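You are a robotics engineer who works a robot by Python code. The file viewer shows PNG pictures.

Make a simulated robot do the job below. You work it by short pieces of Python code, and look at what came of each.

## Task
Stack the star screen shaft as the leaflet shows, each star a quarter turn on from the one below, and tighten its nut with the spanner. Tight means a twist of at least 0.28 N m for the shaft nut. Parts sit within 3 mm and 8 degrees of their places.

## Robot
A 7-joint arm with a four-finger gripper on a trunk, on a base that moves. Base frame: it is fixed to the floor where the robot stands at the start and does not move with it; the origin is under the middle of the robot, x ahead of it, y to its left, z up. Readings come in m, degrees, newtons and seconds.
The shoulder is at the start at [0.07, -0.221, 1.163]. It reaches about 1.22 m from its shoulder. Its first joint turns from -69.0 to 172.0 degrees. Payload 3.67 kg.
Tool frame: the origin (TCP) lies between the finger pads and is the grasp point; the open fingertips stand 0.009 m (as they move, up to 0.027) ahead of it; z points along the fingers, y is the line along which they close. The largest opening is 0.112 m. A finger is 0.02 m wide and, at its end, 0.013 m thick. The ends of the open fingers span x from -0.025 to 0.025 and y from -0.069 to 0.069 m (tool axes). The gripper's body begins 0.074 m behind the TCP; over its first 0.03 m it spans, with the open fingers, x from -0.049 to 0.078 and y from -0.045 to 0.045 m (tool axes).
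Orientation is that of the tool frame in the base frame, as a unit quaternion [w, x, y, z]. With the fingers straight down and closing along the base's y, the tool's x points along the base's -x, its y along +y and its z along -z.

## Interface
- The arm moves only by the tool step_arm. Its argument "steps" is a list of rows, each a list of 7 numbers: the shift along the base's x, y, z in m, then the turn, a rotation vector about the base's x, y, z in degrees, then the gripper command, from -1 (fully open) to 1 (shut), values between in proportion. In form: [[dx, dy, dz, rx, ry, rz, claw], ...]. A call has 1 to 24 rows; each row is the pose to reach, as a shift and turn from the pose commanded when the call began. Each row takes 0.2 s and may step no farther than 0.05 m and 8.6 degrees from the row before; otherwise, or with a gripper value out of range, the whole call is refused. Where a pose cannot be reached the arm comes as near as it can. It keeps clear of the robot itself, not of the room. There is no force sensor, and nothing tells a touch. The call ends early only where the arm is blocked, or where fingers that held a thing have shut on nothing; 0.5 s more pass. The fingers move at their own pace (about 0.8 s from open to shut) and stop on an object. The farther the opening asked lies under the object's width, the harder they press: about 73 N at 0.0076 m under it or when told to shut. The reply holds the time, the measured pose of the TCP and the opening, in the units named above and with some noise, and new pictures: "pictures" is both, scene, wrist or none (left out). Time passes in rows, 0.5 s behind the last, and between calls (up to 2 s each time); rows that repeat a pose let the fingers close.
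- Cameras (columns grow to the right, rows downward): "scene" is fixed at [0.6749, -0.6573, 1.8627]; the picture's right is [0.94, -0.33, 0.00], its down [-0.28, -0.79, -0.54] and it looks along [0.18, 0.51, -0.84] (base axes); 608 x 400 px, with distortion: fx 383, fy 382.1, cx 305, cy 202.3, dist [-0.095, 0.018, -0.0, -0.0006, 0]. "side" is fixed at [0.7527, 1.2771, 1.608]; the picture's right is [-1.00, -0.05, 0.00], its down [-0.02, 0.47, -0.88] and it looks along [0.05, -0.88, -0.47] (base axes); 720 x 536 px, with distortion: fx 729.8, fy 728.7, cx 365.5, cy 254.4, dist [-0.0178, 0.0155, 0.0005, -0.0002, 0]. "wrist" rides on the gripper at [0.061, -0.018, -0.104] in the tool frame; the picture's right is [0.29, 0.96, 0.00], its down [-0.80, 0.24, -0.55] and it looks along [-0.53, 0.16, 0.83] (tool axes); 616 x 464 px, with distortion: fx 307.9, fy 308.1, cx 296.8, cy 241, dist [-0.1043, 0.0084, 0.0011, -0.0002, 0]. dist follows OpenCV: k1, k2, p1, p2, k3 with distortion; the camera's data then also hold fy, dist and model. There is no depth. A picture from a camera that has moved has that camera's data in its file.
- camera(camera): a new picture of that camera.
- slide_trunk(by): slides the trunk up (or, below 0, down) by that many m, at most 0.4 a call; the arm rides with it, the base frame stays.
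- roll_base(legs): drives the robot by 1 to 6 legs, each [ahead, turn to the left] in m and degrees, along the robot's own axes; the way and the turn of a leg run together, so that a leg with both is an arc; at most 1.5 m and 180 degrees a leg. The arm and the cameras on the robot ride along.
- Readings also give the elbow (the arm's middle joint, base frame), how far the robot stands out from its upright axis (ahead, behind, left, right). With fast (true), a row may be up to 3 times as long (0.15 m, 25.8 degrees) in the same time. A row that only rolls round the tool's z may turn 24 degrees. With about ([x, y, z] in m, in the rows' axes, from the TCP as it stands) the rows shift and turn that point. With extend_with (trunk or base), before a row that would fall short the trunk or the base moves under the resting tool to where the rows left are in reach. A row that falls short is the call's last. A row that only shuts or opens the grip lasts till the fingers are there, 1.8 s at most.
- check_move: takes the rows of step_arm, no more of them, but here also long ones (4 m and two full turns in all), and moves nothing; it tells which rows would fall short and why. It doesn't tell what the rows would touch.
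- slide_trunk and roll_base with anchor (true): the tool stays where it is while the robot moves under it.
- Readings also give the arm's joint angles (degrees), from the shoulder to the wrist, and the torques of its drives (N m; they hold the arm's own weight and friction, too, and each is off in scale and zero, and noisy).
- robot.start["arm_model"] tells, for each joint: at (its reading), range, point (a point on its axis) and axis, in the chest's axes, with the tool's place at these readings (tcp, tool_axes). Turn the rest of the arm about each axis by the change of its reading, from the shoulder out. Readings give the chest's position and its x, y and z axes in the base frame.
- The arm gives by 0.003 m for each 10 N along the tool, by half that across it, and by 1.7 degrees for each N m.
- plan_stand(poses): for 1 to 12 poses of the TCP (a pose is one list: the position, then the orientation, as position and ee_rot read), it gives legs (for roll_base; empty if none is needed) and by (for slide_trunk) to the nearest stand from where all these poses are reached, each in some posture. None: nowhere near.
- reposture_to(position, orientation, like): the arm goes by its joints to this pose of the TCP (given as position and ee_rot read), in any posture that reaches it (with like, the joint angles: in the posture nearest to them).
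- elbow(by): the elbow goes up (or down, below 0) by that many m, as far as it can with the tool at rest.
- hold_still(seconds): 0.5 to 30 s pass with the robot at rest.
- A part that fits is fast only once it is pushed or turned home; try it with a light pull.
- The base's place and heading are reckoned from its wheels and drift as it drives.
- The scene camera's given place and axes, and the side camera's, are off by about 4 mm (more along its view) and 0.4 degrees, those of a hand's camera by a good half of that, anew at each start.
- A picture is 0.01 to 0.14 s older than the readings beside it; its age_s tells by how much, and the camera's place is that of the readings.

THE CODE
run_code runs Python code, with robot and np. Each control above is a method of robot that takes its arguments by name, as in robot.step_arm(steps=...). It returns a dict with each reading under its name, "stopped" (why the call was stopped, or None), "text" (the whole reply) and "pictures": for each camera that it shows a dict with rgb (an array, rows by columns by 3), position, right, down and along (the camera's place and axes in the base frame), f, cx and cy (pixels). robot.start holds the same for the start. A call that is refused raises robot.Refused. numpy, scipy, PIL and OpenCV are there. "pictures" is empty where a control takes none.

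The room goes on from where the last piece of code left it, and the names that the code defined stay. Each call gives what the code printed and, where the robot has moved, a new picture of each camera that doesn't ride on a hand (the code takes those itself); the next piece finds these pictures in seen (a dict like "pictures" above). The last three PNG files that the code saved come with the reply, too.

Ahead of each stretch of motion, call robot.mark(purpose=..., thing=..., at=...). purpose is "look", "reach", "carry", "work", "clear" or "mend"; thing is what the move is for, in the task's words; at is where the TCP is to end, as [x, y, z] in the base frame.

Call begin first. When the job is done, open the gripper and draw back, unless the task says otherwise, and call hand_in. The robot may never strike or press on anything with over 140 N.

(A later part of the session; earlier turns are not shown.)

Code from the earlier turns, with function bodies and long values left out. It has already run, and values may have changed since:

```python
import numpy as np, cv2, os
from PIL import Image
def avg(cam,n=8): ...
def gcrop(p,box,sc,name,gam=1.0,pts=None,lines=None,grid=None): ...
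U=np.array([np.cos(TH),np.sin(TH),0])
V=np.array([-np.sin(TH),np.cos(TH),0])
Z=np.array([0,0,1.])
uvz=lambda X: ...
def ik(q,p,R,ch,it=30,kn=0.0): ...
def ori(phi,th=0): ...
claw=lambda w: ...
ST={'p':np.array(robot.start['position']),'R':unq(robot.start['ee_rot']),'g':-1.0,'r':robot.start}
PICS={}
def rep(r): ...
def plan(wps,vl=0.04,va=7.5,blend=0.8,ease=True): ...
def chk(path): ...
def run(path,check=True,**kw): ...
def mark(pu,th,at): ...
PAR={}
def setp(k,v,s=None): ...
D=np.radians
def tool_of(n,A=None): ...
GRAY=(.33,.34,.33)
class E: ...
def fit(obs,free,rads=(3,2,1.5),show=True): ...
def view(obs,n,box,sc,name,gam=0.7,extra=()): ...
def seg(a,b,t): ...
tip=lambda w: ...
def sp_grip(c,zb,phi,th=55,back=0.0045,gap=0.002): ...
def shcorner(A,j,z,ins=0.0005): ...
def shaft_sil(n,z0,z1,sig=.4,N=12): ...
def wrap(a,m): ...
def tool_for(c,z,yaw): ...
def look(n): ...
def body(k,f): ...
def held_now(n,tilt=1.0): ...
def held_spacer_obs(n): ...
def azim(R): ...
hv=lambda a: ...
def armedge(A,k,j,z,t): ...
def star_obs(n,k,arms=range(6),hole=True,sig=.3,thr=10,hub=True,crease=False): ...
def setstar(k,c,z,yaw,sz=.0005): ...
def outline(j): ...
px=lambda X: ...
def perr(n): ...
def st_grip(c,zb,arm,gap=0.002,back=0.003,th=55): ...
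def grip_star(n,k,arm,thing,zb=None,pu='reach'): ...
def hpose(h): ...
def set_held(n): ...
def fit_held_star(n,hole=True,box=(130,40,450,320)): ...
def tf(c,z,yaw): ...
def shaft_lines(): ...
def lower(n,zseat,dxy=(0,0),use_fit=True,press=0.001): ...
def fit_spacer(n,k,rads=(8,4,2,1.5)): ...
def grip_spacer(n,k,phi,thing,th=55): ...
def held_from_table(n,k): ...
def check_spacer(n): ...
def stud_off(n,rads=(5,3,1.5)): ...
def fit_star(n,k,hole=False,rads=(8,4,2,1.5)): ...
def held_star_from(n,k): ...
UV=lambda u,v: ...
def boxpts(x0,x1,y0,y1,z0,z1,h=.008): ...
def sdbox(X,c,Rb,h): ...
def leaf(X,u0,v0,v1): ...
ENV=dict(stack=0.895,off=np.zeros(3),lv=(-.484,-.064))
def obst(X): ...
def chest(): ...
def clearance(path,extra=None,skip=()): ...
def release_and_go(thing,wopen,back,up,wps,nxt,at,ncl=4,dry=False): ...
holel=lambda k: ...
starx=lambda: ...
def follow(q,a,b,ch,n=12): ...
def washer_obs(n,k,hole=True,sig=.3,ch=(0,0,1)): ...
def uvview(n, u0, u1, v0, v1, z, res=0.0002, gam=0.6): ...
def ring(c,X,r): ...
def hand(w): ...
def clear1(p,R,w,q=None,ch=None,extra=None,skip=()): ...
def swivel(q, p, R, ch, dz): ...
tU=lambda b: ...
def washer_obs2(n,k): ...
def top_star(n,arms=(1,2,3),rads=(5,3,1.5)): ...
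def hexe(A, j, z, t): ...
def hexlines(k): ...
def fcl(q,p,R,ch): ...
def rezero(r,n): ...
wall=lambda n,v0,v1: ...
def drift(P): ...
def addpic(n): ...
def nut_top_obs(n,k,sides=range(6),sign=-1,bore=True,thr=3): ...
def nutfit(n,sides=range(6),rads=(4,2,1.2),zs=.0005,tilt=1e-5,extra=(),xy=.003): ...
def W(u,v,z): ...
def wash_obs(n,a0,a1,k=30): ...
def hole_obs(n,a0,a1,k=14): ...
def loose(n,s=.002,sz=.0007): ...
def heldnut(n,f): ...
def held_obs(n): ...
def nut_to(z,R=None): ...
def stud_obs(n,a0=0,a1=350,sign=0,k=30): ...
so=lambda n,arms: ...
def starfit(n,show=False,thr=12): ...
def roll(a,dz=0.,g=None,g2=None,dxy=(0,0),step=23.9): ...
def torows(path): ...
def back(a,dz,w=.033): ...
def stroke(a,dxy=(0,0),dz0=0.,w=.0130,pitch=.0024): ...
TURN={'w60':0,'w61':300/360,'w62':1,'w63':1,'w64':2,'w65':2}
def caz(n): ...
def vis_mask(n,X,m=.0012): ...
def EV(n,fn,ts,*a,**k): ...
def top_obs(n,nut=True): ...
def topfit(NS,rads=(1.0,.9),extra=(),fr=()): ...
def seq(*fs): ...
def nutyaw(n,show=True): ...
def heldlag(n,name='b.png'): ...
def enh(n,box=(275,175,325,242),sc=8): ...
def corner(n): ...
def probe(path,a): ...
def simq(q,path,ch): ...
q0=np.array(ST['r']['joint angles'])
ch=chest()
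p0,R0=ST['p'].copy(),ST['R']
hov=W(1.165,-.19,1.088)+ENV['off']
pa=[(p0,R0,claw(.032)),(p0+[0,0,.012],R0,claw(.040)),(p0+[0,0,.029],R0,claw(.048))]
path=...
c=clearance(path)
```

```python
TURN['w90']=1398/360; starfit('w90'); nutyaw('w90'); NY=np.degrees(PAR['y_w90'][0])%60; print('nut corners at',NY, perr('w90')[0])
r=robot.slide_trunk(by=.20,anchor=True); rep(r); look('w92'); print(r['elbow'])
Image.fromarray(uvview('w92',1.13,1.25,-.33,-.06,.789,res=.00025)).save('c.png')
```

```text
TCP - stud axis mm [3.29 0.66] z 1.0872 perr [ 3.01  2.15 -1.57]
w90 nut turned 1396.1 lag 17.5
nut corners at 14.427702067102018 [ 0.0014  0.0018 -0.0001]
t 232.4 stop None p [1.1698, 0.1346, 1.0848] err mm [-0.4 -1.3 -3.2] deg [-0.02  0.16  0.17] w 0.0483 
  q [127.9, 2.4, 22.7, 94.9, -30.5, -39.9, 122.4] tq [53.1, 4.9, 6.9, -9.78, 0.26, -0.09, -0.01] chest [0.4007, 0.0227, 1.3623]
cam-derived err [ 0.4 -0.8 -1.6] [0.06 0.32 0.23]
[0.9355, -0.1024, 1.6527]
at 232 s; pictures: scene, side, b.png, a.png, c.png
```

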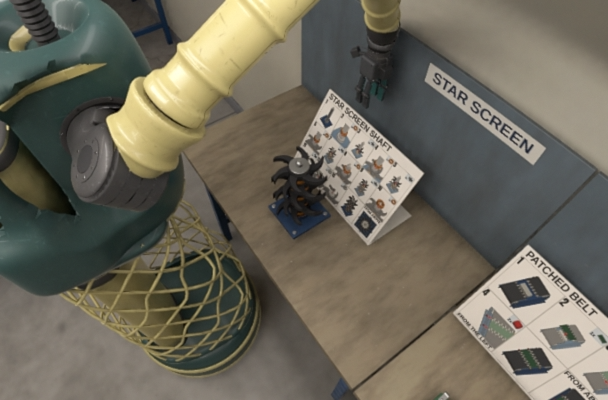

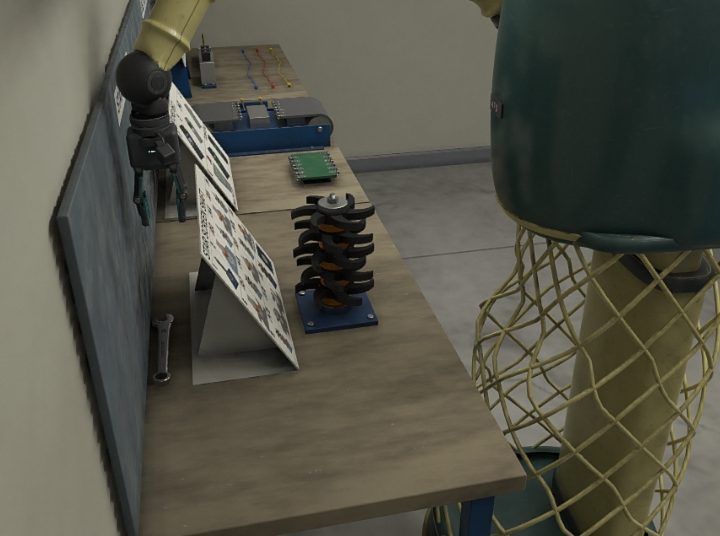

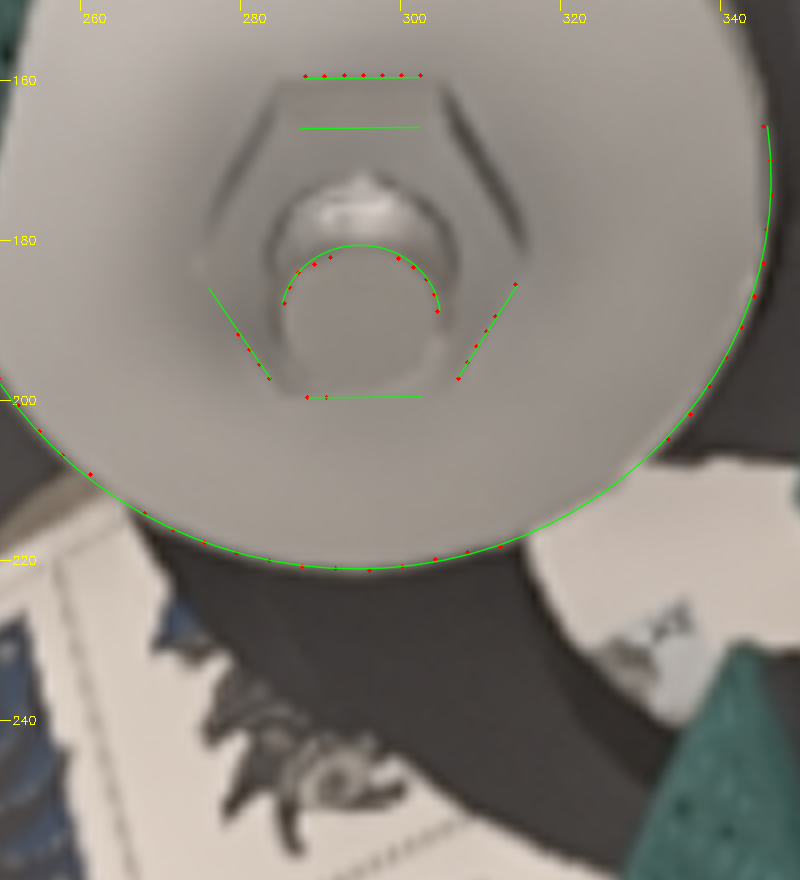

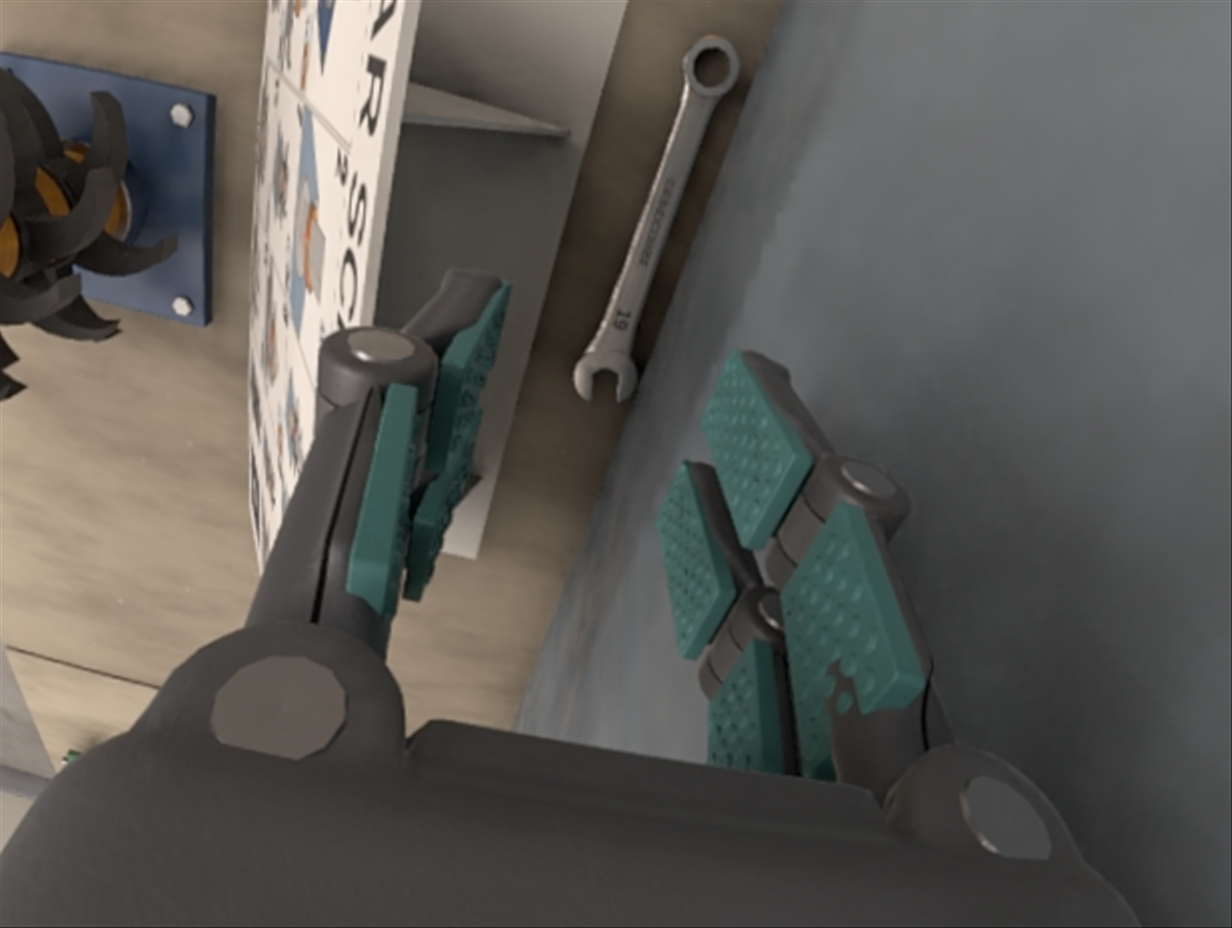

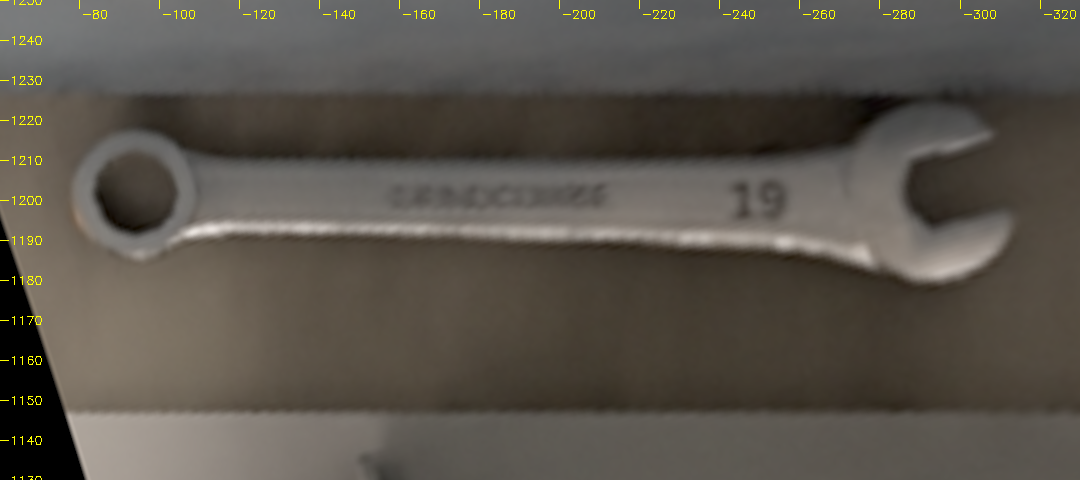

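```python
n='w92'
setp('uw',[1.229],[.003]); setp('sk',[1.211,0,1.190,.035],[.003,.02,.003,.03])
def shank_obs(n,v0,v1,near=True,z=.787):
    o=[E(n,lambda A,t:(A['sk'][0]+A['sk'][1]*(t+.182))[:,None]*U+t[:,None]*V+z*Z,np.linspace(v0,v1,16),GRAY,0,5)]
    if near:o+=[E(n,lambda A,t:(A['sk'][2]+A['sk'][3]*(t+.182))[:,None]*U+t[:,None]*V+.785*Z,np.linspace(v0,v1,16),GRAY,1,8)]
    return o
setp('ul',[1.110],[.005])
lf=lambda n,v0,v1:E(n,lambda A,t:A['ul'][0]*U+t[:,None]*V+1.043*Z,np.linspace(v0,v1,10),GRAY,-1,15)
o=[wall(n,-.07,-.25),wall(n,-.33,-.6)]+shank_obs(n,-.125,-.235)+[lf(n,-.125,-.17)]
fit(o,['uw','sk','ul'],rads=(5,2,1.2)); view(o,n,(160,0,420,240),4,'b.png'); print(uvz(tool_of(n)[0]),uvz(perr(n)[0]))
```

```text
rms 0.66 54
  uw [1228.41] +- [0.21]
  sk [1209.82, 9.48, 1191.34, 26.64] +- [0.11, 3.33, 0.1, 3.04]
  ul [1110.0] +- [5.0]
[ 1.164  -0.1907  1.0864] [ 0.0018  0.0018 -0.0016]
at 232 s; pictures: b.png
```

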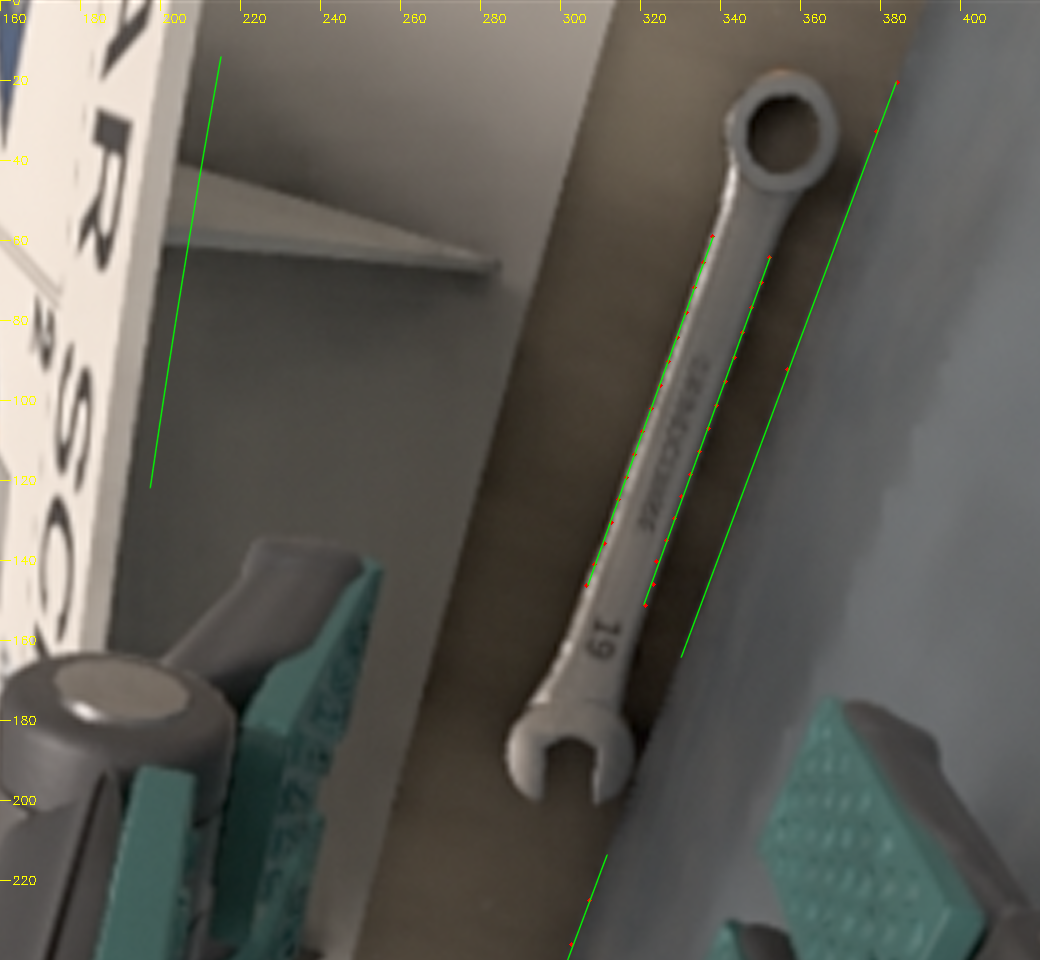

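```python
EE,ER=perr('w92'); VG=-.182; BETA=5.5; WO=.040
def slot(ut,zt,b=BETA,w=WO,yaw=106.03-1.0):
    """pose with the middle of the fingertips at (ut,VG,zt)"""
    R=tU(b)@ori(yaw); return W(ut,VG,zt)-R[:,2]*tip(w)-EE, ER.T@R
ua=lambda z:1.1913-(z-.785)*np.tan(D(BETA))
path=plan([(*slot(ua(1.0)-.001,1.0),claw(WO),.035),(*slot(ua(.86)-.001,.86),claw(WO),.04),(*slot(ua(.812)-.002,.812),claw(WO),.022)])
print(len(path),chk(path)); c=clearance(path); clearance(path+[(*slot(1.1913,.785),claw(WO))])
```

```text
10 every row is in reach
{'leaf': (0.01, 'body', 5), 'nb': (0.5589, 'forearm', 9), 'wall': (0.0063, 'link', 9), 'shaft': (0.2472, 'forearm', 9), 'stack': (0.194, 'body', 5)} [107.  -7.  13.  85. -35. -20. 129.]
{'leaf': (0.009, 'finger', 10), 'nb': (0.5519, 'forearm', 10), 'wall': (0.0017, 'link', 10), 'shaft': (0.2388, 'forearm', 10), 'stack': (0.1859, 'forearm', 10)} [104.  -7.  13.  82. -35. -20. 129.]
at 232 s; pictures: scene, side
```

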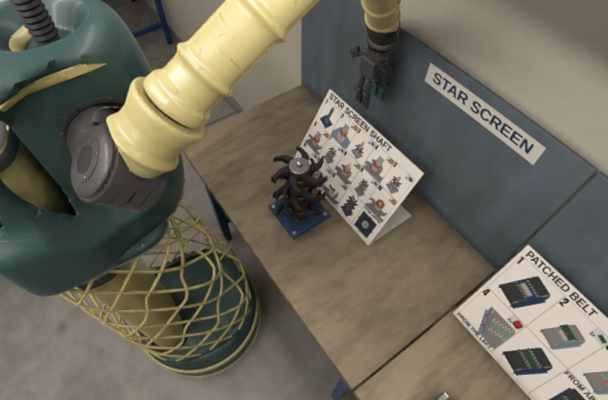

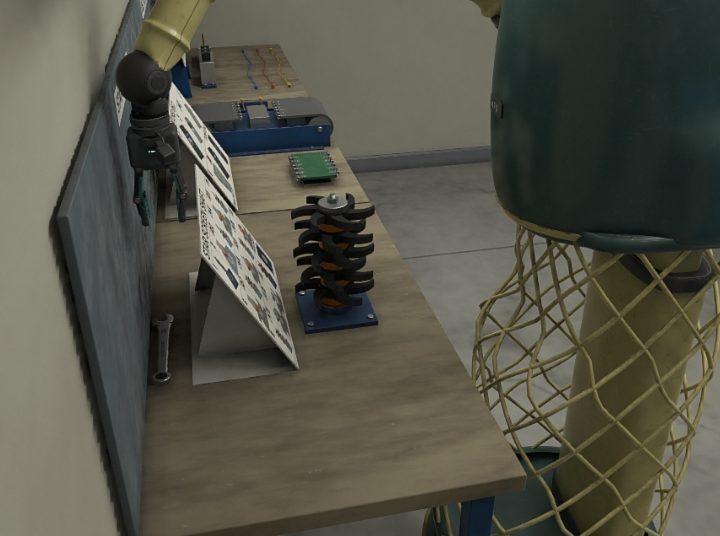

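```python
def slot(ut,zt,b=BETA,w=WO,yaw=105.6):
    R=tU(b)@ori(yaw); return W(ut,VG,zt)-R[:,2]*tip(w)-EE, ER.T@R
path=plan([(*slot(ua(1.0),1.0),claw(WO),.03),(*slot(ua(.87)-.0005,.87),claw(WO),.032),(*slot(ua(.812)-.002,.812),claw(WO),.02)])
r=run(path); n='w93'; look(n); print(uvz(tool_of(n)[0]),uvz(perr(n)[0]),r['elbow'])
Image.fromarray(uvview(n,1.13,1.25,-.33,-.06,.789,res=.00025)).save('c.png')
PICS['SD22']=avg('side',6); gcrop(PICS['SD22'],(100,130,260,400),4.5,'b.png',.6,grid=20);
```

```text
t 235.0 stop None p [1.1864, 0.1512, 0.8363] err mm [-0.8  1.4 -4.1] deg [ 0.04  0.17 -0.06] w 0.0404 
  q [106.9, -6.7, 13.4, 84.5, -34.8, -20.4, 128.7] tq [56.69, 2.82, 3.27, -7.65, -0.06, 0.29, 0.3] chest [0.4007, 0.0224, 1.3627]
cam-derived err [ 0.8  0.3 -4.4] [ 0.04  0.25 -0.04]
[ 1.1847 -0.181   0.836 ] [ 0.0024  0.0029 -0.0044] [0.9932, -0.0102, 1.4762]
at 235 s; pictures: scene, side, a.png, c.png, b.png
```

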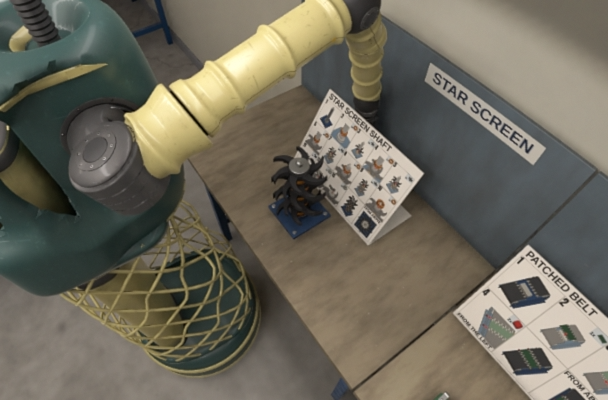

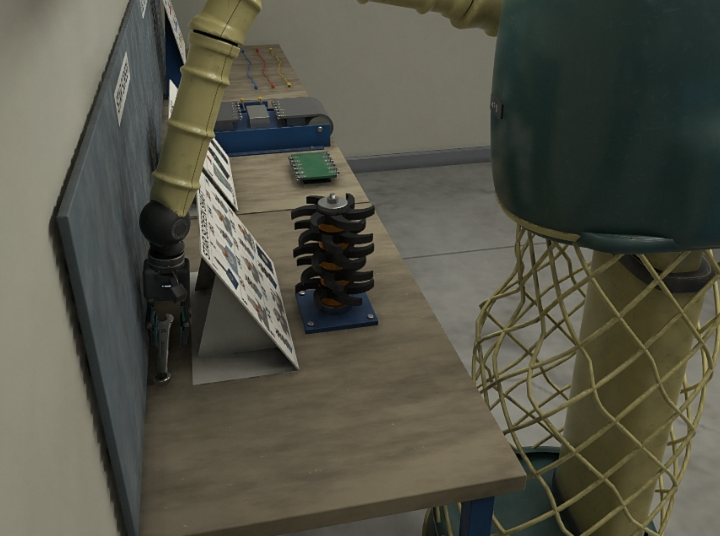

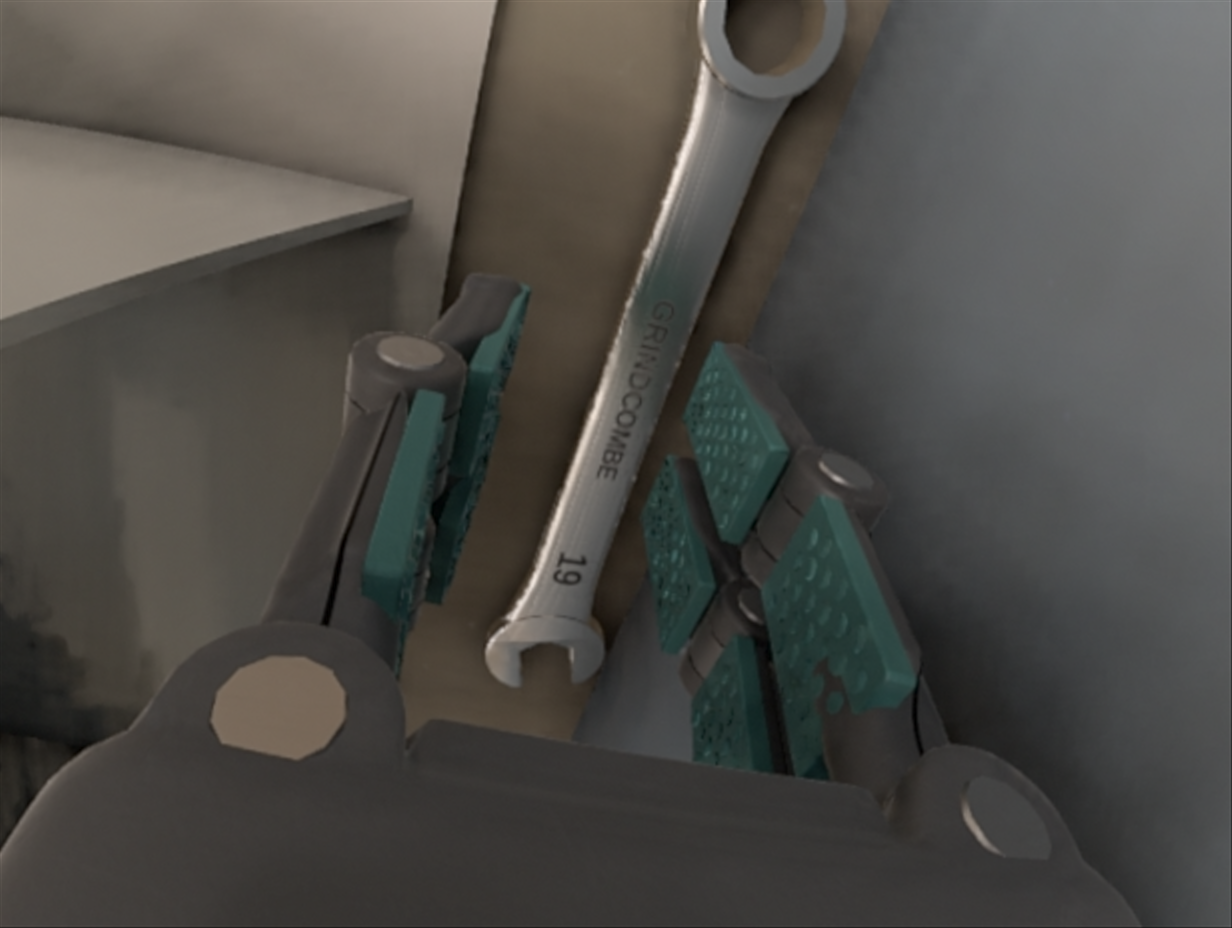

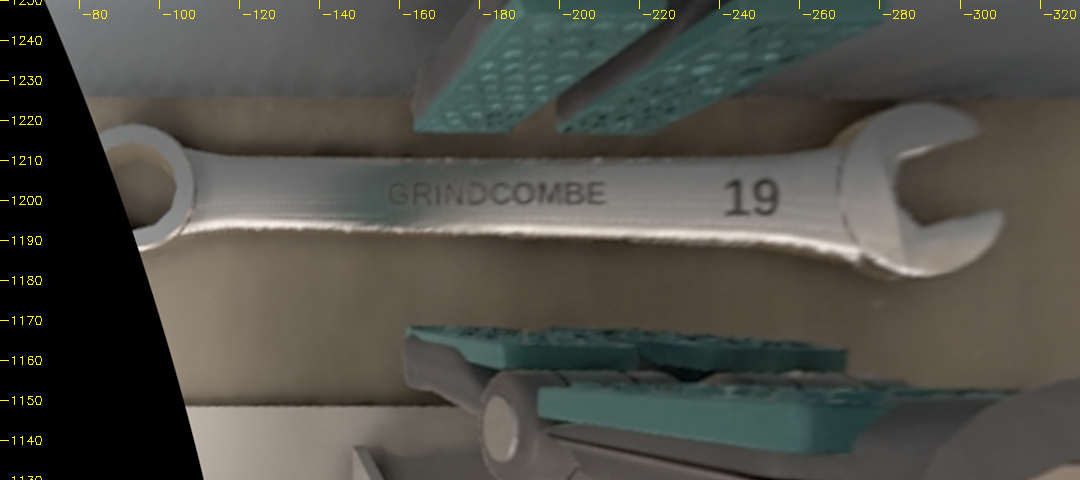

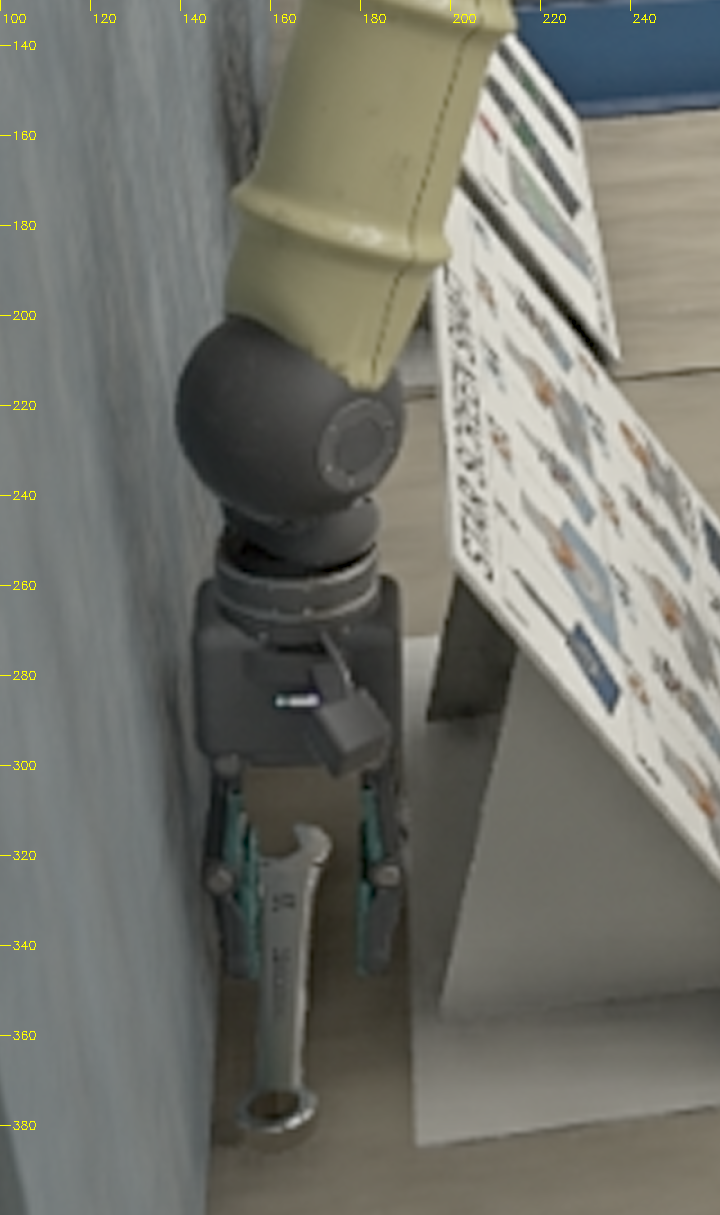

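```python
n='w93'; addpic(n); loose(n,.003,.003); setp('uf',[1.147],[.003]); setp('uw',[1.2284],[.003])
foot=lambda n,v0,v1:E(n,lambda A,t:A['uf'][0]*U+t[:,None]*V+.7835*Z,np.linspace(v0,v1,10),(0,0,1),0,8)
wall2=lambda n,v0,v1:E(n,lambda A,t:A['uw'][0]*U+t[:,None]*V+.7815*Z,np.linspace(v0,v1,20),(-.6,0,1),0,1.5,.4)
o=[wall2('w92',-.07,-.25),wall2('w92',-.33,-.5),wall2(n,-.09,-.16),wall2(n,-.31,-.36),foot('w92',-.085,-.14),foot(n,-.11,-.16)]+shank_obs('w92',-.125,-.235)+shank_obs(n,-.125,-.235)
fit(o,['uw','sk','uf','c_'+n],rads=(5,2,1.2)); view(o,n,(200,0,460,380),3,'b.png'); P,R=tool_of(n); print(uvz(P),uvz(perr(n)[0]))
for x in(-.025,.025): print('far pad tip',uvz(P+R@[x,.0202,tip(.04)]),'knuckle',uvz(P+R@[x,.0202+.0205,tip(.04)-.049]))
A_=cv2.cvtColor(uvview('w92',1.172,1.215,-.32,-.1,.789,res=.00025),cv2.COLOR_RGB2GRAY).astype(np.float32); B_=cv2.cvtColor(uvview(n,1.172,1.215,-.32,-.1,.789,res=.00025),cv2.COLOR_RGB2GRAY).astype(np.float32)
hp=lambda a,s:cv2.GaussianBlur(a,(0,0),s)-cv2.GaussianBlur(a,(0,0),10)
A_=hp(A_,1);B_=hp(B_,2.5)
for x0,x1,y0,y1 in((20,60,15,90),(290,400,25,75),(440,550,25,75),(620,730,25,90),(800,860,50,150)):
    m=cv2.matchTemplate(B_[y0-12:y1+12,x0-15:x1+15],A_[y0:y1,x0:x1],cv2.TM_CCOEFF_NORMED); _,v_,_,l=cv2.minMaxLoc(m); print(round(-.1-(x0+x1)/2*.00025,3),(l[0]-15)*.25,(l[1]-12)*.25,round(v_,2))
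```

```text
rms 0.8 170
  uw [1228.34] +- [0.08]
  sk [1210.04, 4.44, 1191.47, 24.05] +- [0.07, 1.51, 0.07, 1.28]
  uf [1146.76] +- [0.1]
  c_w93 [-1.23, 5.08, 0.32, -0.06, -0.21, 3.19] +- [0.72, 2.57, 0.29, 0.82, 0.86, 0.54]
[ 1.1834 -0.1786  0.8364] [ 0.001   0.0053 -0.0041]
far pad tip [ 1.2058 -0.2038  0.8115] knuckle [ 1.2215 -0.204   0.8623]
far pad tip [ 1.2064 -0.1538  0.8115] knuckle [ 1.2221 -0.154   0.8623]
-0.11 -2.0 0.25 0.8
-0.186 -3.0 0.5 0.72
-0.224 -3.5 0.5 0.82
-0.269 -3.75 1.0 0.76
-0.307 -3.75 -0.25 0.91
at 235 s; pictures: b.png
```

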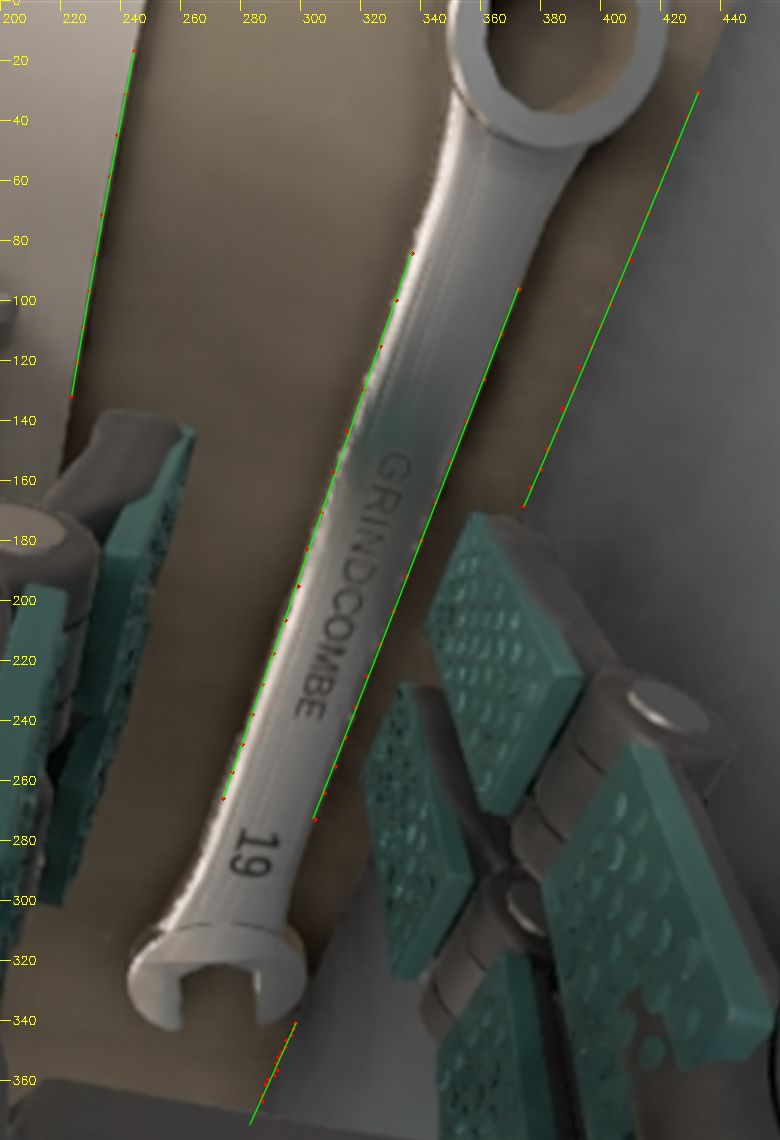

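```python
def slotfit(n,v0=-.13):
    addpic(n); d=PAR['c_'+n].copy(); setp('c_'+n,d,[.003,.003,.002]+[D(.05)]*3)
    o=[wall2(n,-.10,-.15),wall2(n,-.32,-.35),foot(n,-.115,-.15)]
    fit(o,['c_'+n],rads=(6,2,1.2),show=False); PAR['c_'+n][:3]-=V*((PAR['c_'+n]-d)[:3]@V)
    o2=shank_obs(n,v0,-.235); setp('sk',PAR['sk'],[.003,.02,.003,.03]); fit(o2,['sk'],rads=(3,2,1.2))
    view(o+o2,n,(200,0,460,380),3,'b.png'); P,R=tool_of(n); w=PICS[n]['w']; print('tcp',uvz(P),'perr',uvz(perr(n)[0]),'lean',np.degrees(np.arcsin(R[:,2]@U)).round(2),np.degrees(np.arcsin(R[:,2]@V)).round(2),'yaw',round(azim(R),2))
    print('far pad tip',uvz(P+R@[0,w/2,tip(w)]),'knuckle',uvz(P+R@[0,w/2+.0205,tip(w)-.049])[0].round(4),'body',uvz(P+R@[0,.045,-.08])[0].round(4),'near tip z',(P+R@[0,-w/2-.013,tip(w)])[2].round(4))
PAR['c_w93'][:3]-=V*.0024
EE,ER=perr('w93'); VG=-.181
def padpose(up,zf,b,w,yaw=105.8):
    R=tU(b)@ori(yaw); return W(up,VG,zf)-R@[0,w/2,tip(w)]-EE, ER.T@R, claw(w)
path=[padpose(1.2090,.803,5.3,.044),padpose(1.2110,.795,5.0,.044),padpose(1.2112,.7915,5.0,.044)]
r=run(path); look('w94'); slotfit('w94')
PICS['SD23']=avg('side',6); gcrop(PICS['SD23'],(125,270,205,390),9,'c.png',.6,grid=20);
```

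```text
t 235.9 stop None p [1.1892, 0.1499, 0.8176] err mm [-1.4 -0.9 -2.7] deg [ 0.33  0.21 -0.35] w 0.0443 
  q [104.7, -6.4, 13.5, 82.4, -34.6, -20.8, 127.4] tq [57.56, 3.06, 3.07, -7.77, -0.07, 0.29, 0.12] chest [0.4008, 0.0226, 1.3627]
cam-derived err [ 0.3  0.3 -2.7] [ 0.28  0.26 -0.07]
rms 0.88 35
  sk [1210.24, 1.21, 1191.66, 24.15] +- [0.04, 1.37, 0.05, 1.32]
tcp [ 1.1863 -0.1808  0.8178] perr [ 0.0004  0.003  -0.0025] lean 5.04 0.24 yaw 105.74
far pad tip [ 1.2108 -0.1808  0.7931] knuckle 1.2269 body 1.2241 near tip z 0.7881
at 236 s; pictures: scene, side, a.png, b.png, c.png
```

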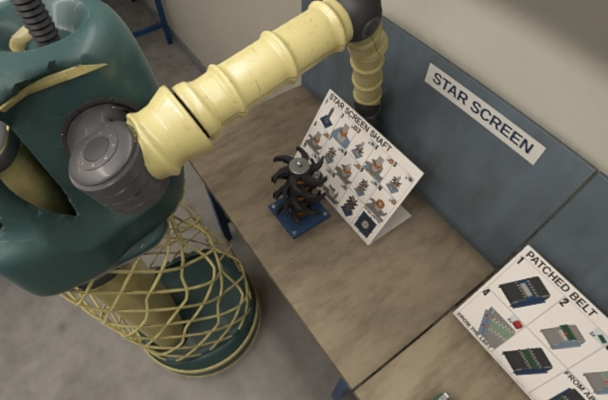

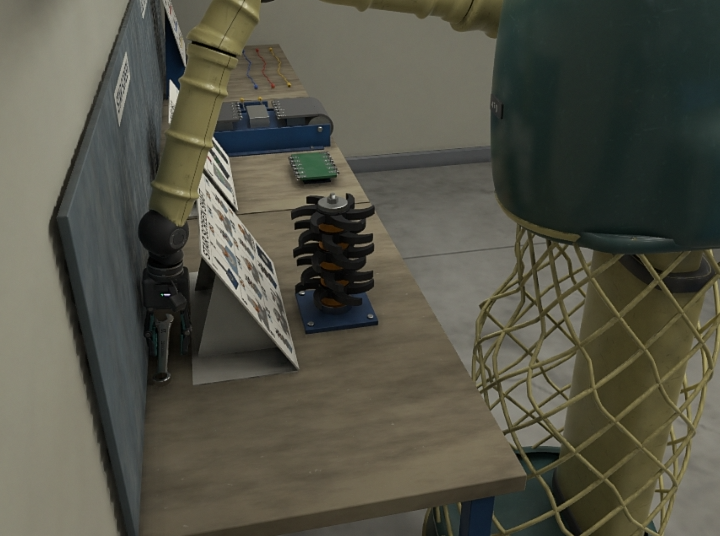

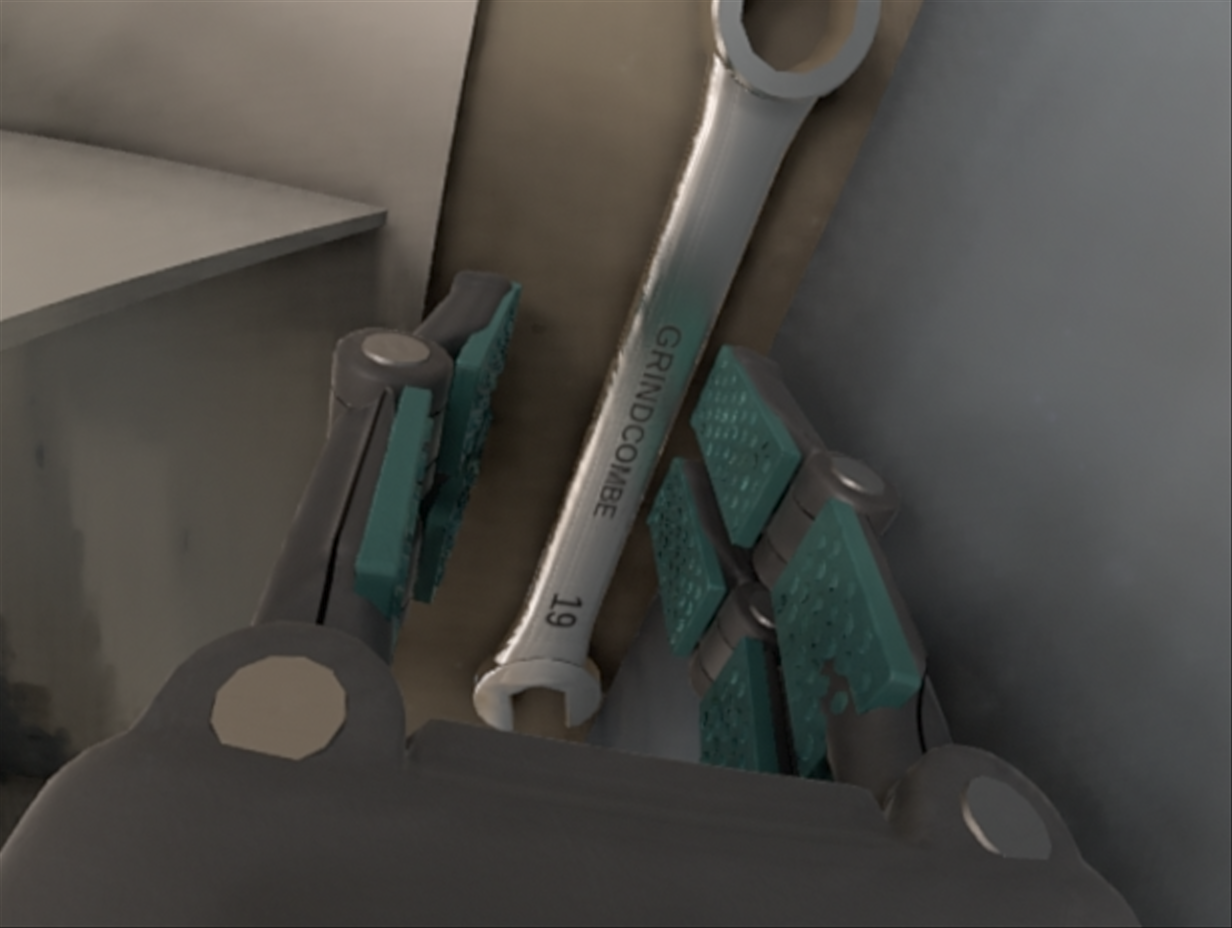

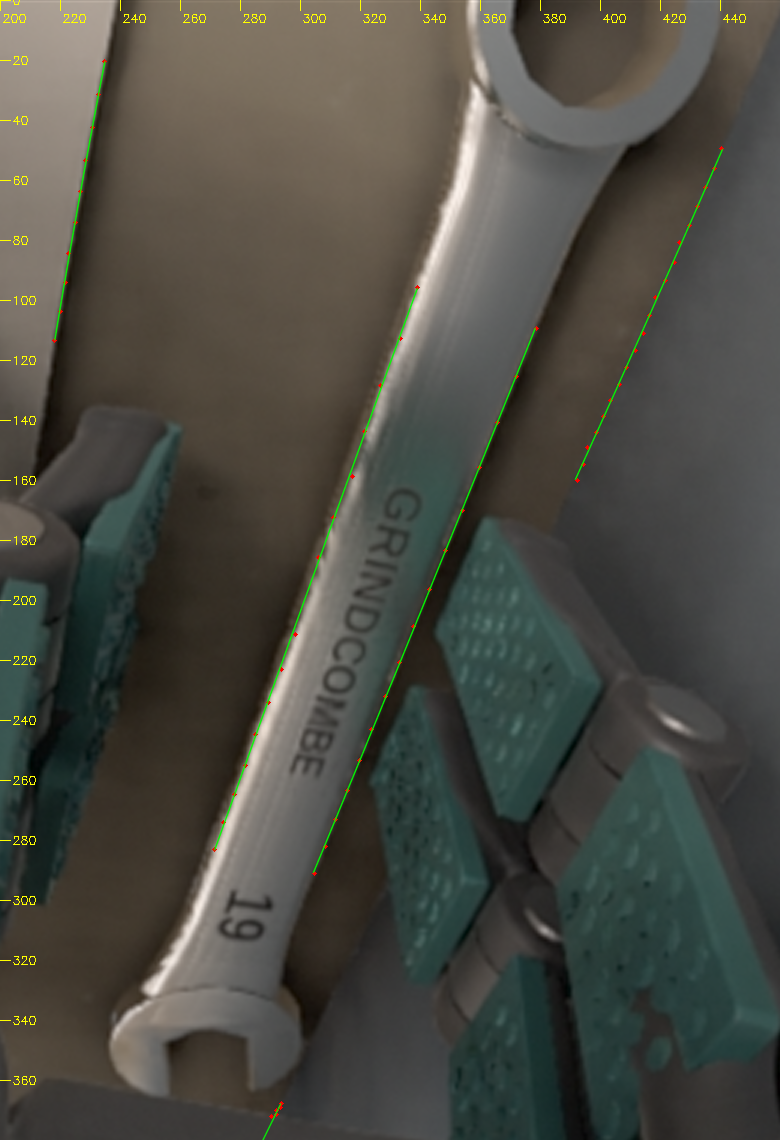

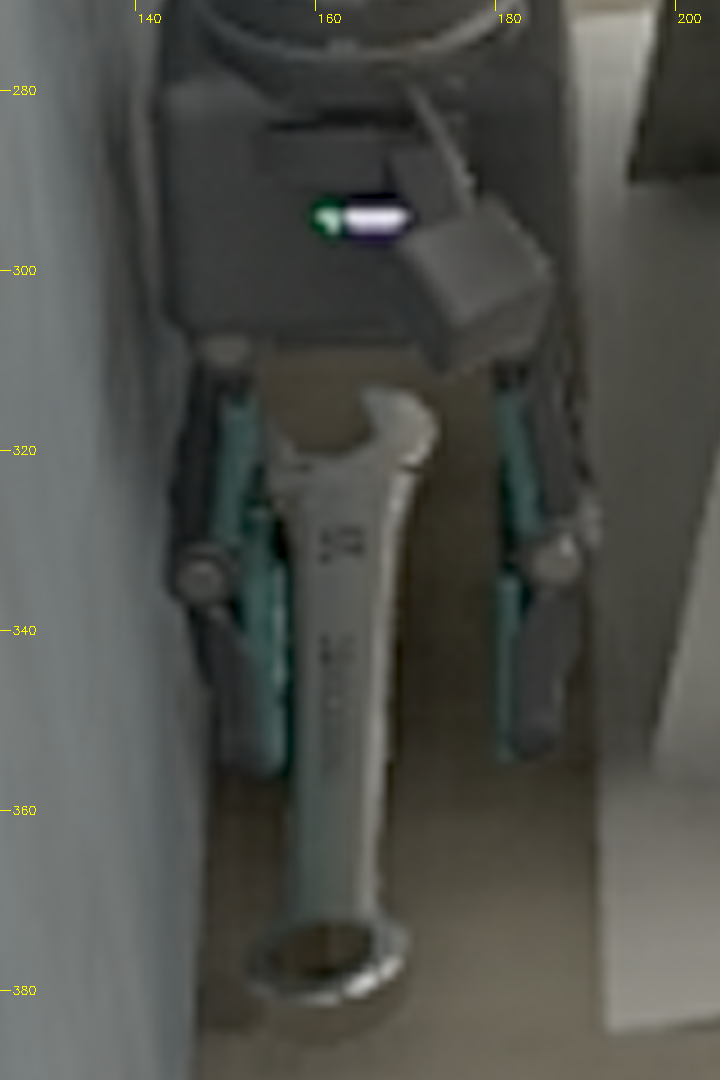

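```python
EE,ER=perr('w94')
VG=-.195; a=padpose(1.2108,.7925,5.0,.044); VG=-.208; b=padpose(1.2112,.791,5.0,.044); c_=padpose(1.2113,.7866,4.8,.044)
r=run([a,b,c_]); look('w95')
def slotfit(n,v0=-.13):
    addpic(n); d=PAR['c_'+n].copy(); setp('c_'+n,d,[.003,.003,.002]+[D(.05)]*3)
    o=[wall2(n,-.125,-.175),wall2(n,-.32,-.335),foot(n,-.14,-.175)]
    fit(o,['c_'+n],rads=(6,2,1.2),show=False); PAR['c_'+n][:3]-=V*((PAR['c_'+n]-d)[:3]@V)
    o2=shank_obs(n,v0,-.235); setp('sk',PAR['sk'],[.003,.02,.003,.03]); fit(o2,['sk'],rads=(3,2,1.2))
    view(o+o2,n,(200,0,460,380),3,'b.png'); P,R=tool_of(n); w=PICS[n]['w']; print('tcp',uvz(P),'perr',uvz(perr(n)[0]),'lean',np.degrees(np.arcsin(R[:,2]@U)).round(2),np.degrees(np.arcsin(R[:,2]@V)).round(2),'yaw',round(azim(R),2))
    print('far pad tip',uvz(P+R@[0,w/2,tip(w)]),'knuckle',uvz(P+R@[0,w/2+.0205,tip(w)-.049])[0].round(4),'body',uvz(P+R@[0,.045,-.08])[0].round(4),'near tip z',(P+R@[0,-w/2-.013,tip(w)])[2].round(4))
slotfit('w95',-.14)
PICS['SD24']=avg('side',6); gcrop(PICS['SD24'],(125,270,205,390),9,'c.png',.6,grid=20);
```

```text
t 236.9 stop None p [1.1983, 0.1254, 0.8115] err mm [-0.5  0.4 -2.4] deg [ 0.18  0.22 -0.09] w 0.0443 
  q [104.3, -4.3, 13.3, 82.4, -36.1, -21.1, 126.7] tq [57.27, 3.33, 3.62, -8.32, 0.08, 0.32, -0.02] chest [0.401, 0.0222, 1.3624]
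cam-derived err [-1.   1.  -1.5] [ 0.07  0.28 -0.11]
rms 1.01 35
  sk [1210.09, -0.59, 1191.81, 22.24] +- [0.04, 1.38, 0.05, 1.49]
tcp [ 1.187  -0.2068  0.813 ] perr [ 0.0003  0.0041 -0.001 ] lean 4.73 -0.19 yaw 105.77
far pad tip [ 1.2113 -0.207   0.7881] knuckle 1.2277 body 1.2252 near tip z 0.7834
at 237 s; pictures: scene, side, a.png, b.png, c.png
```

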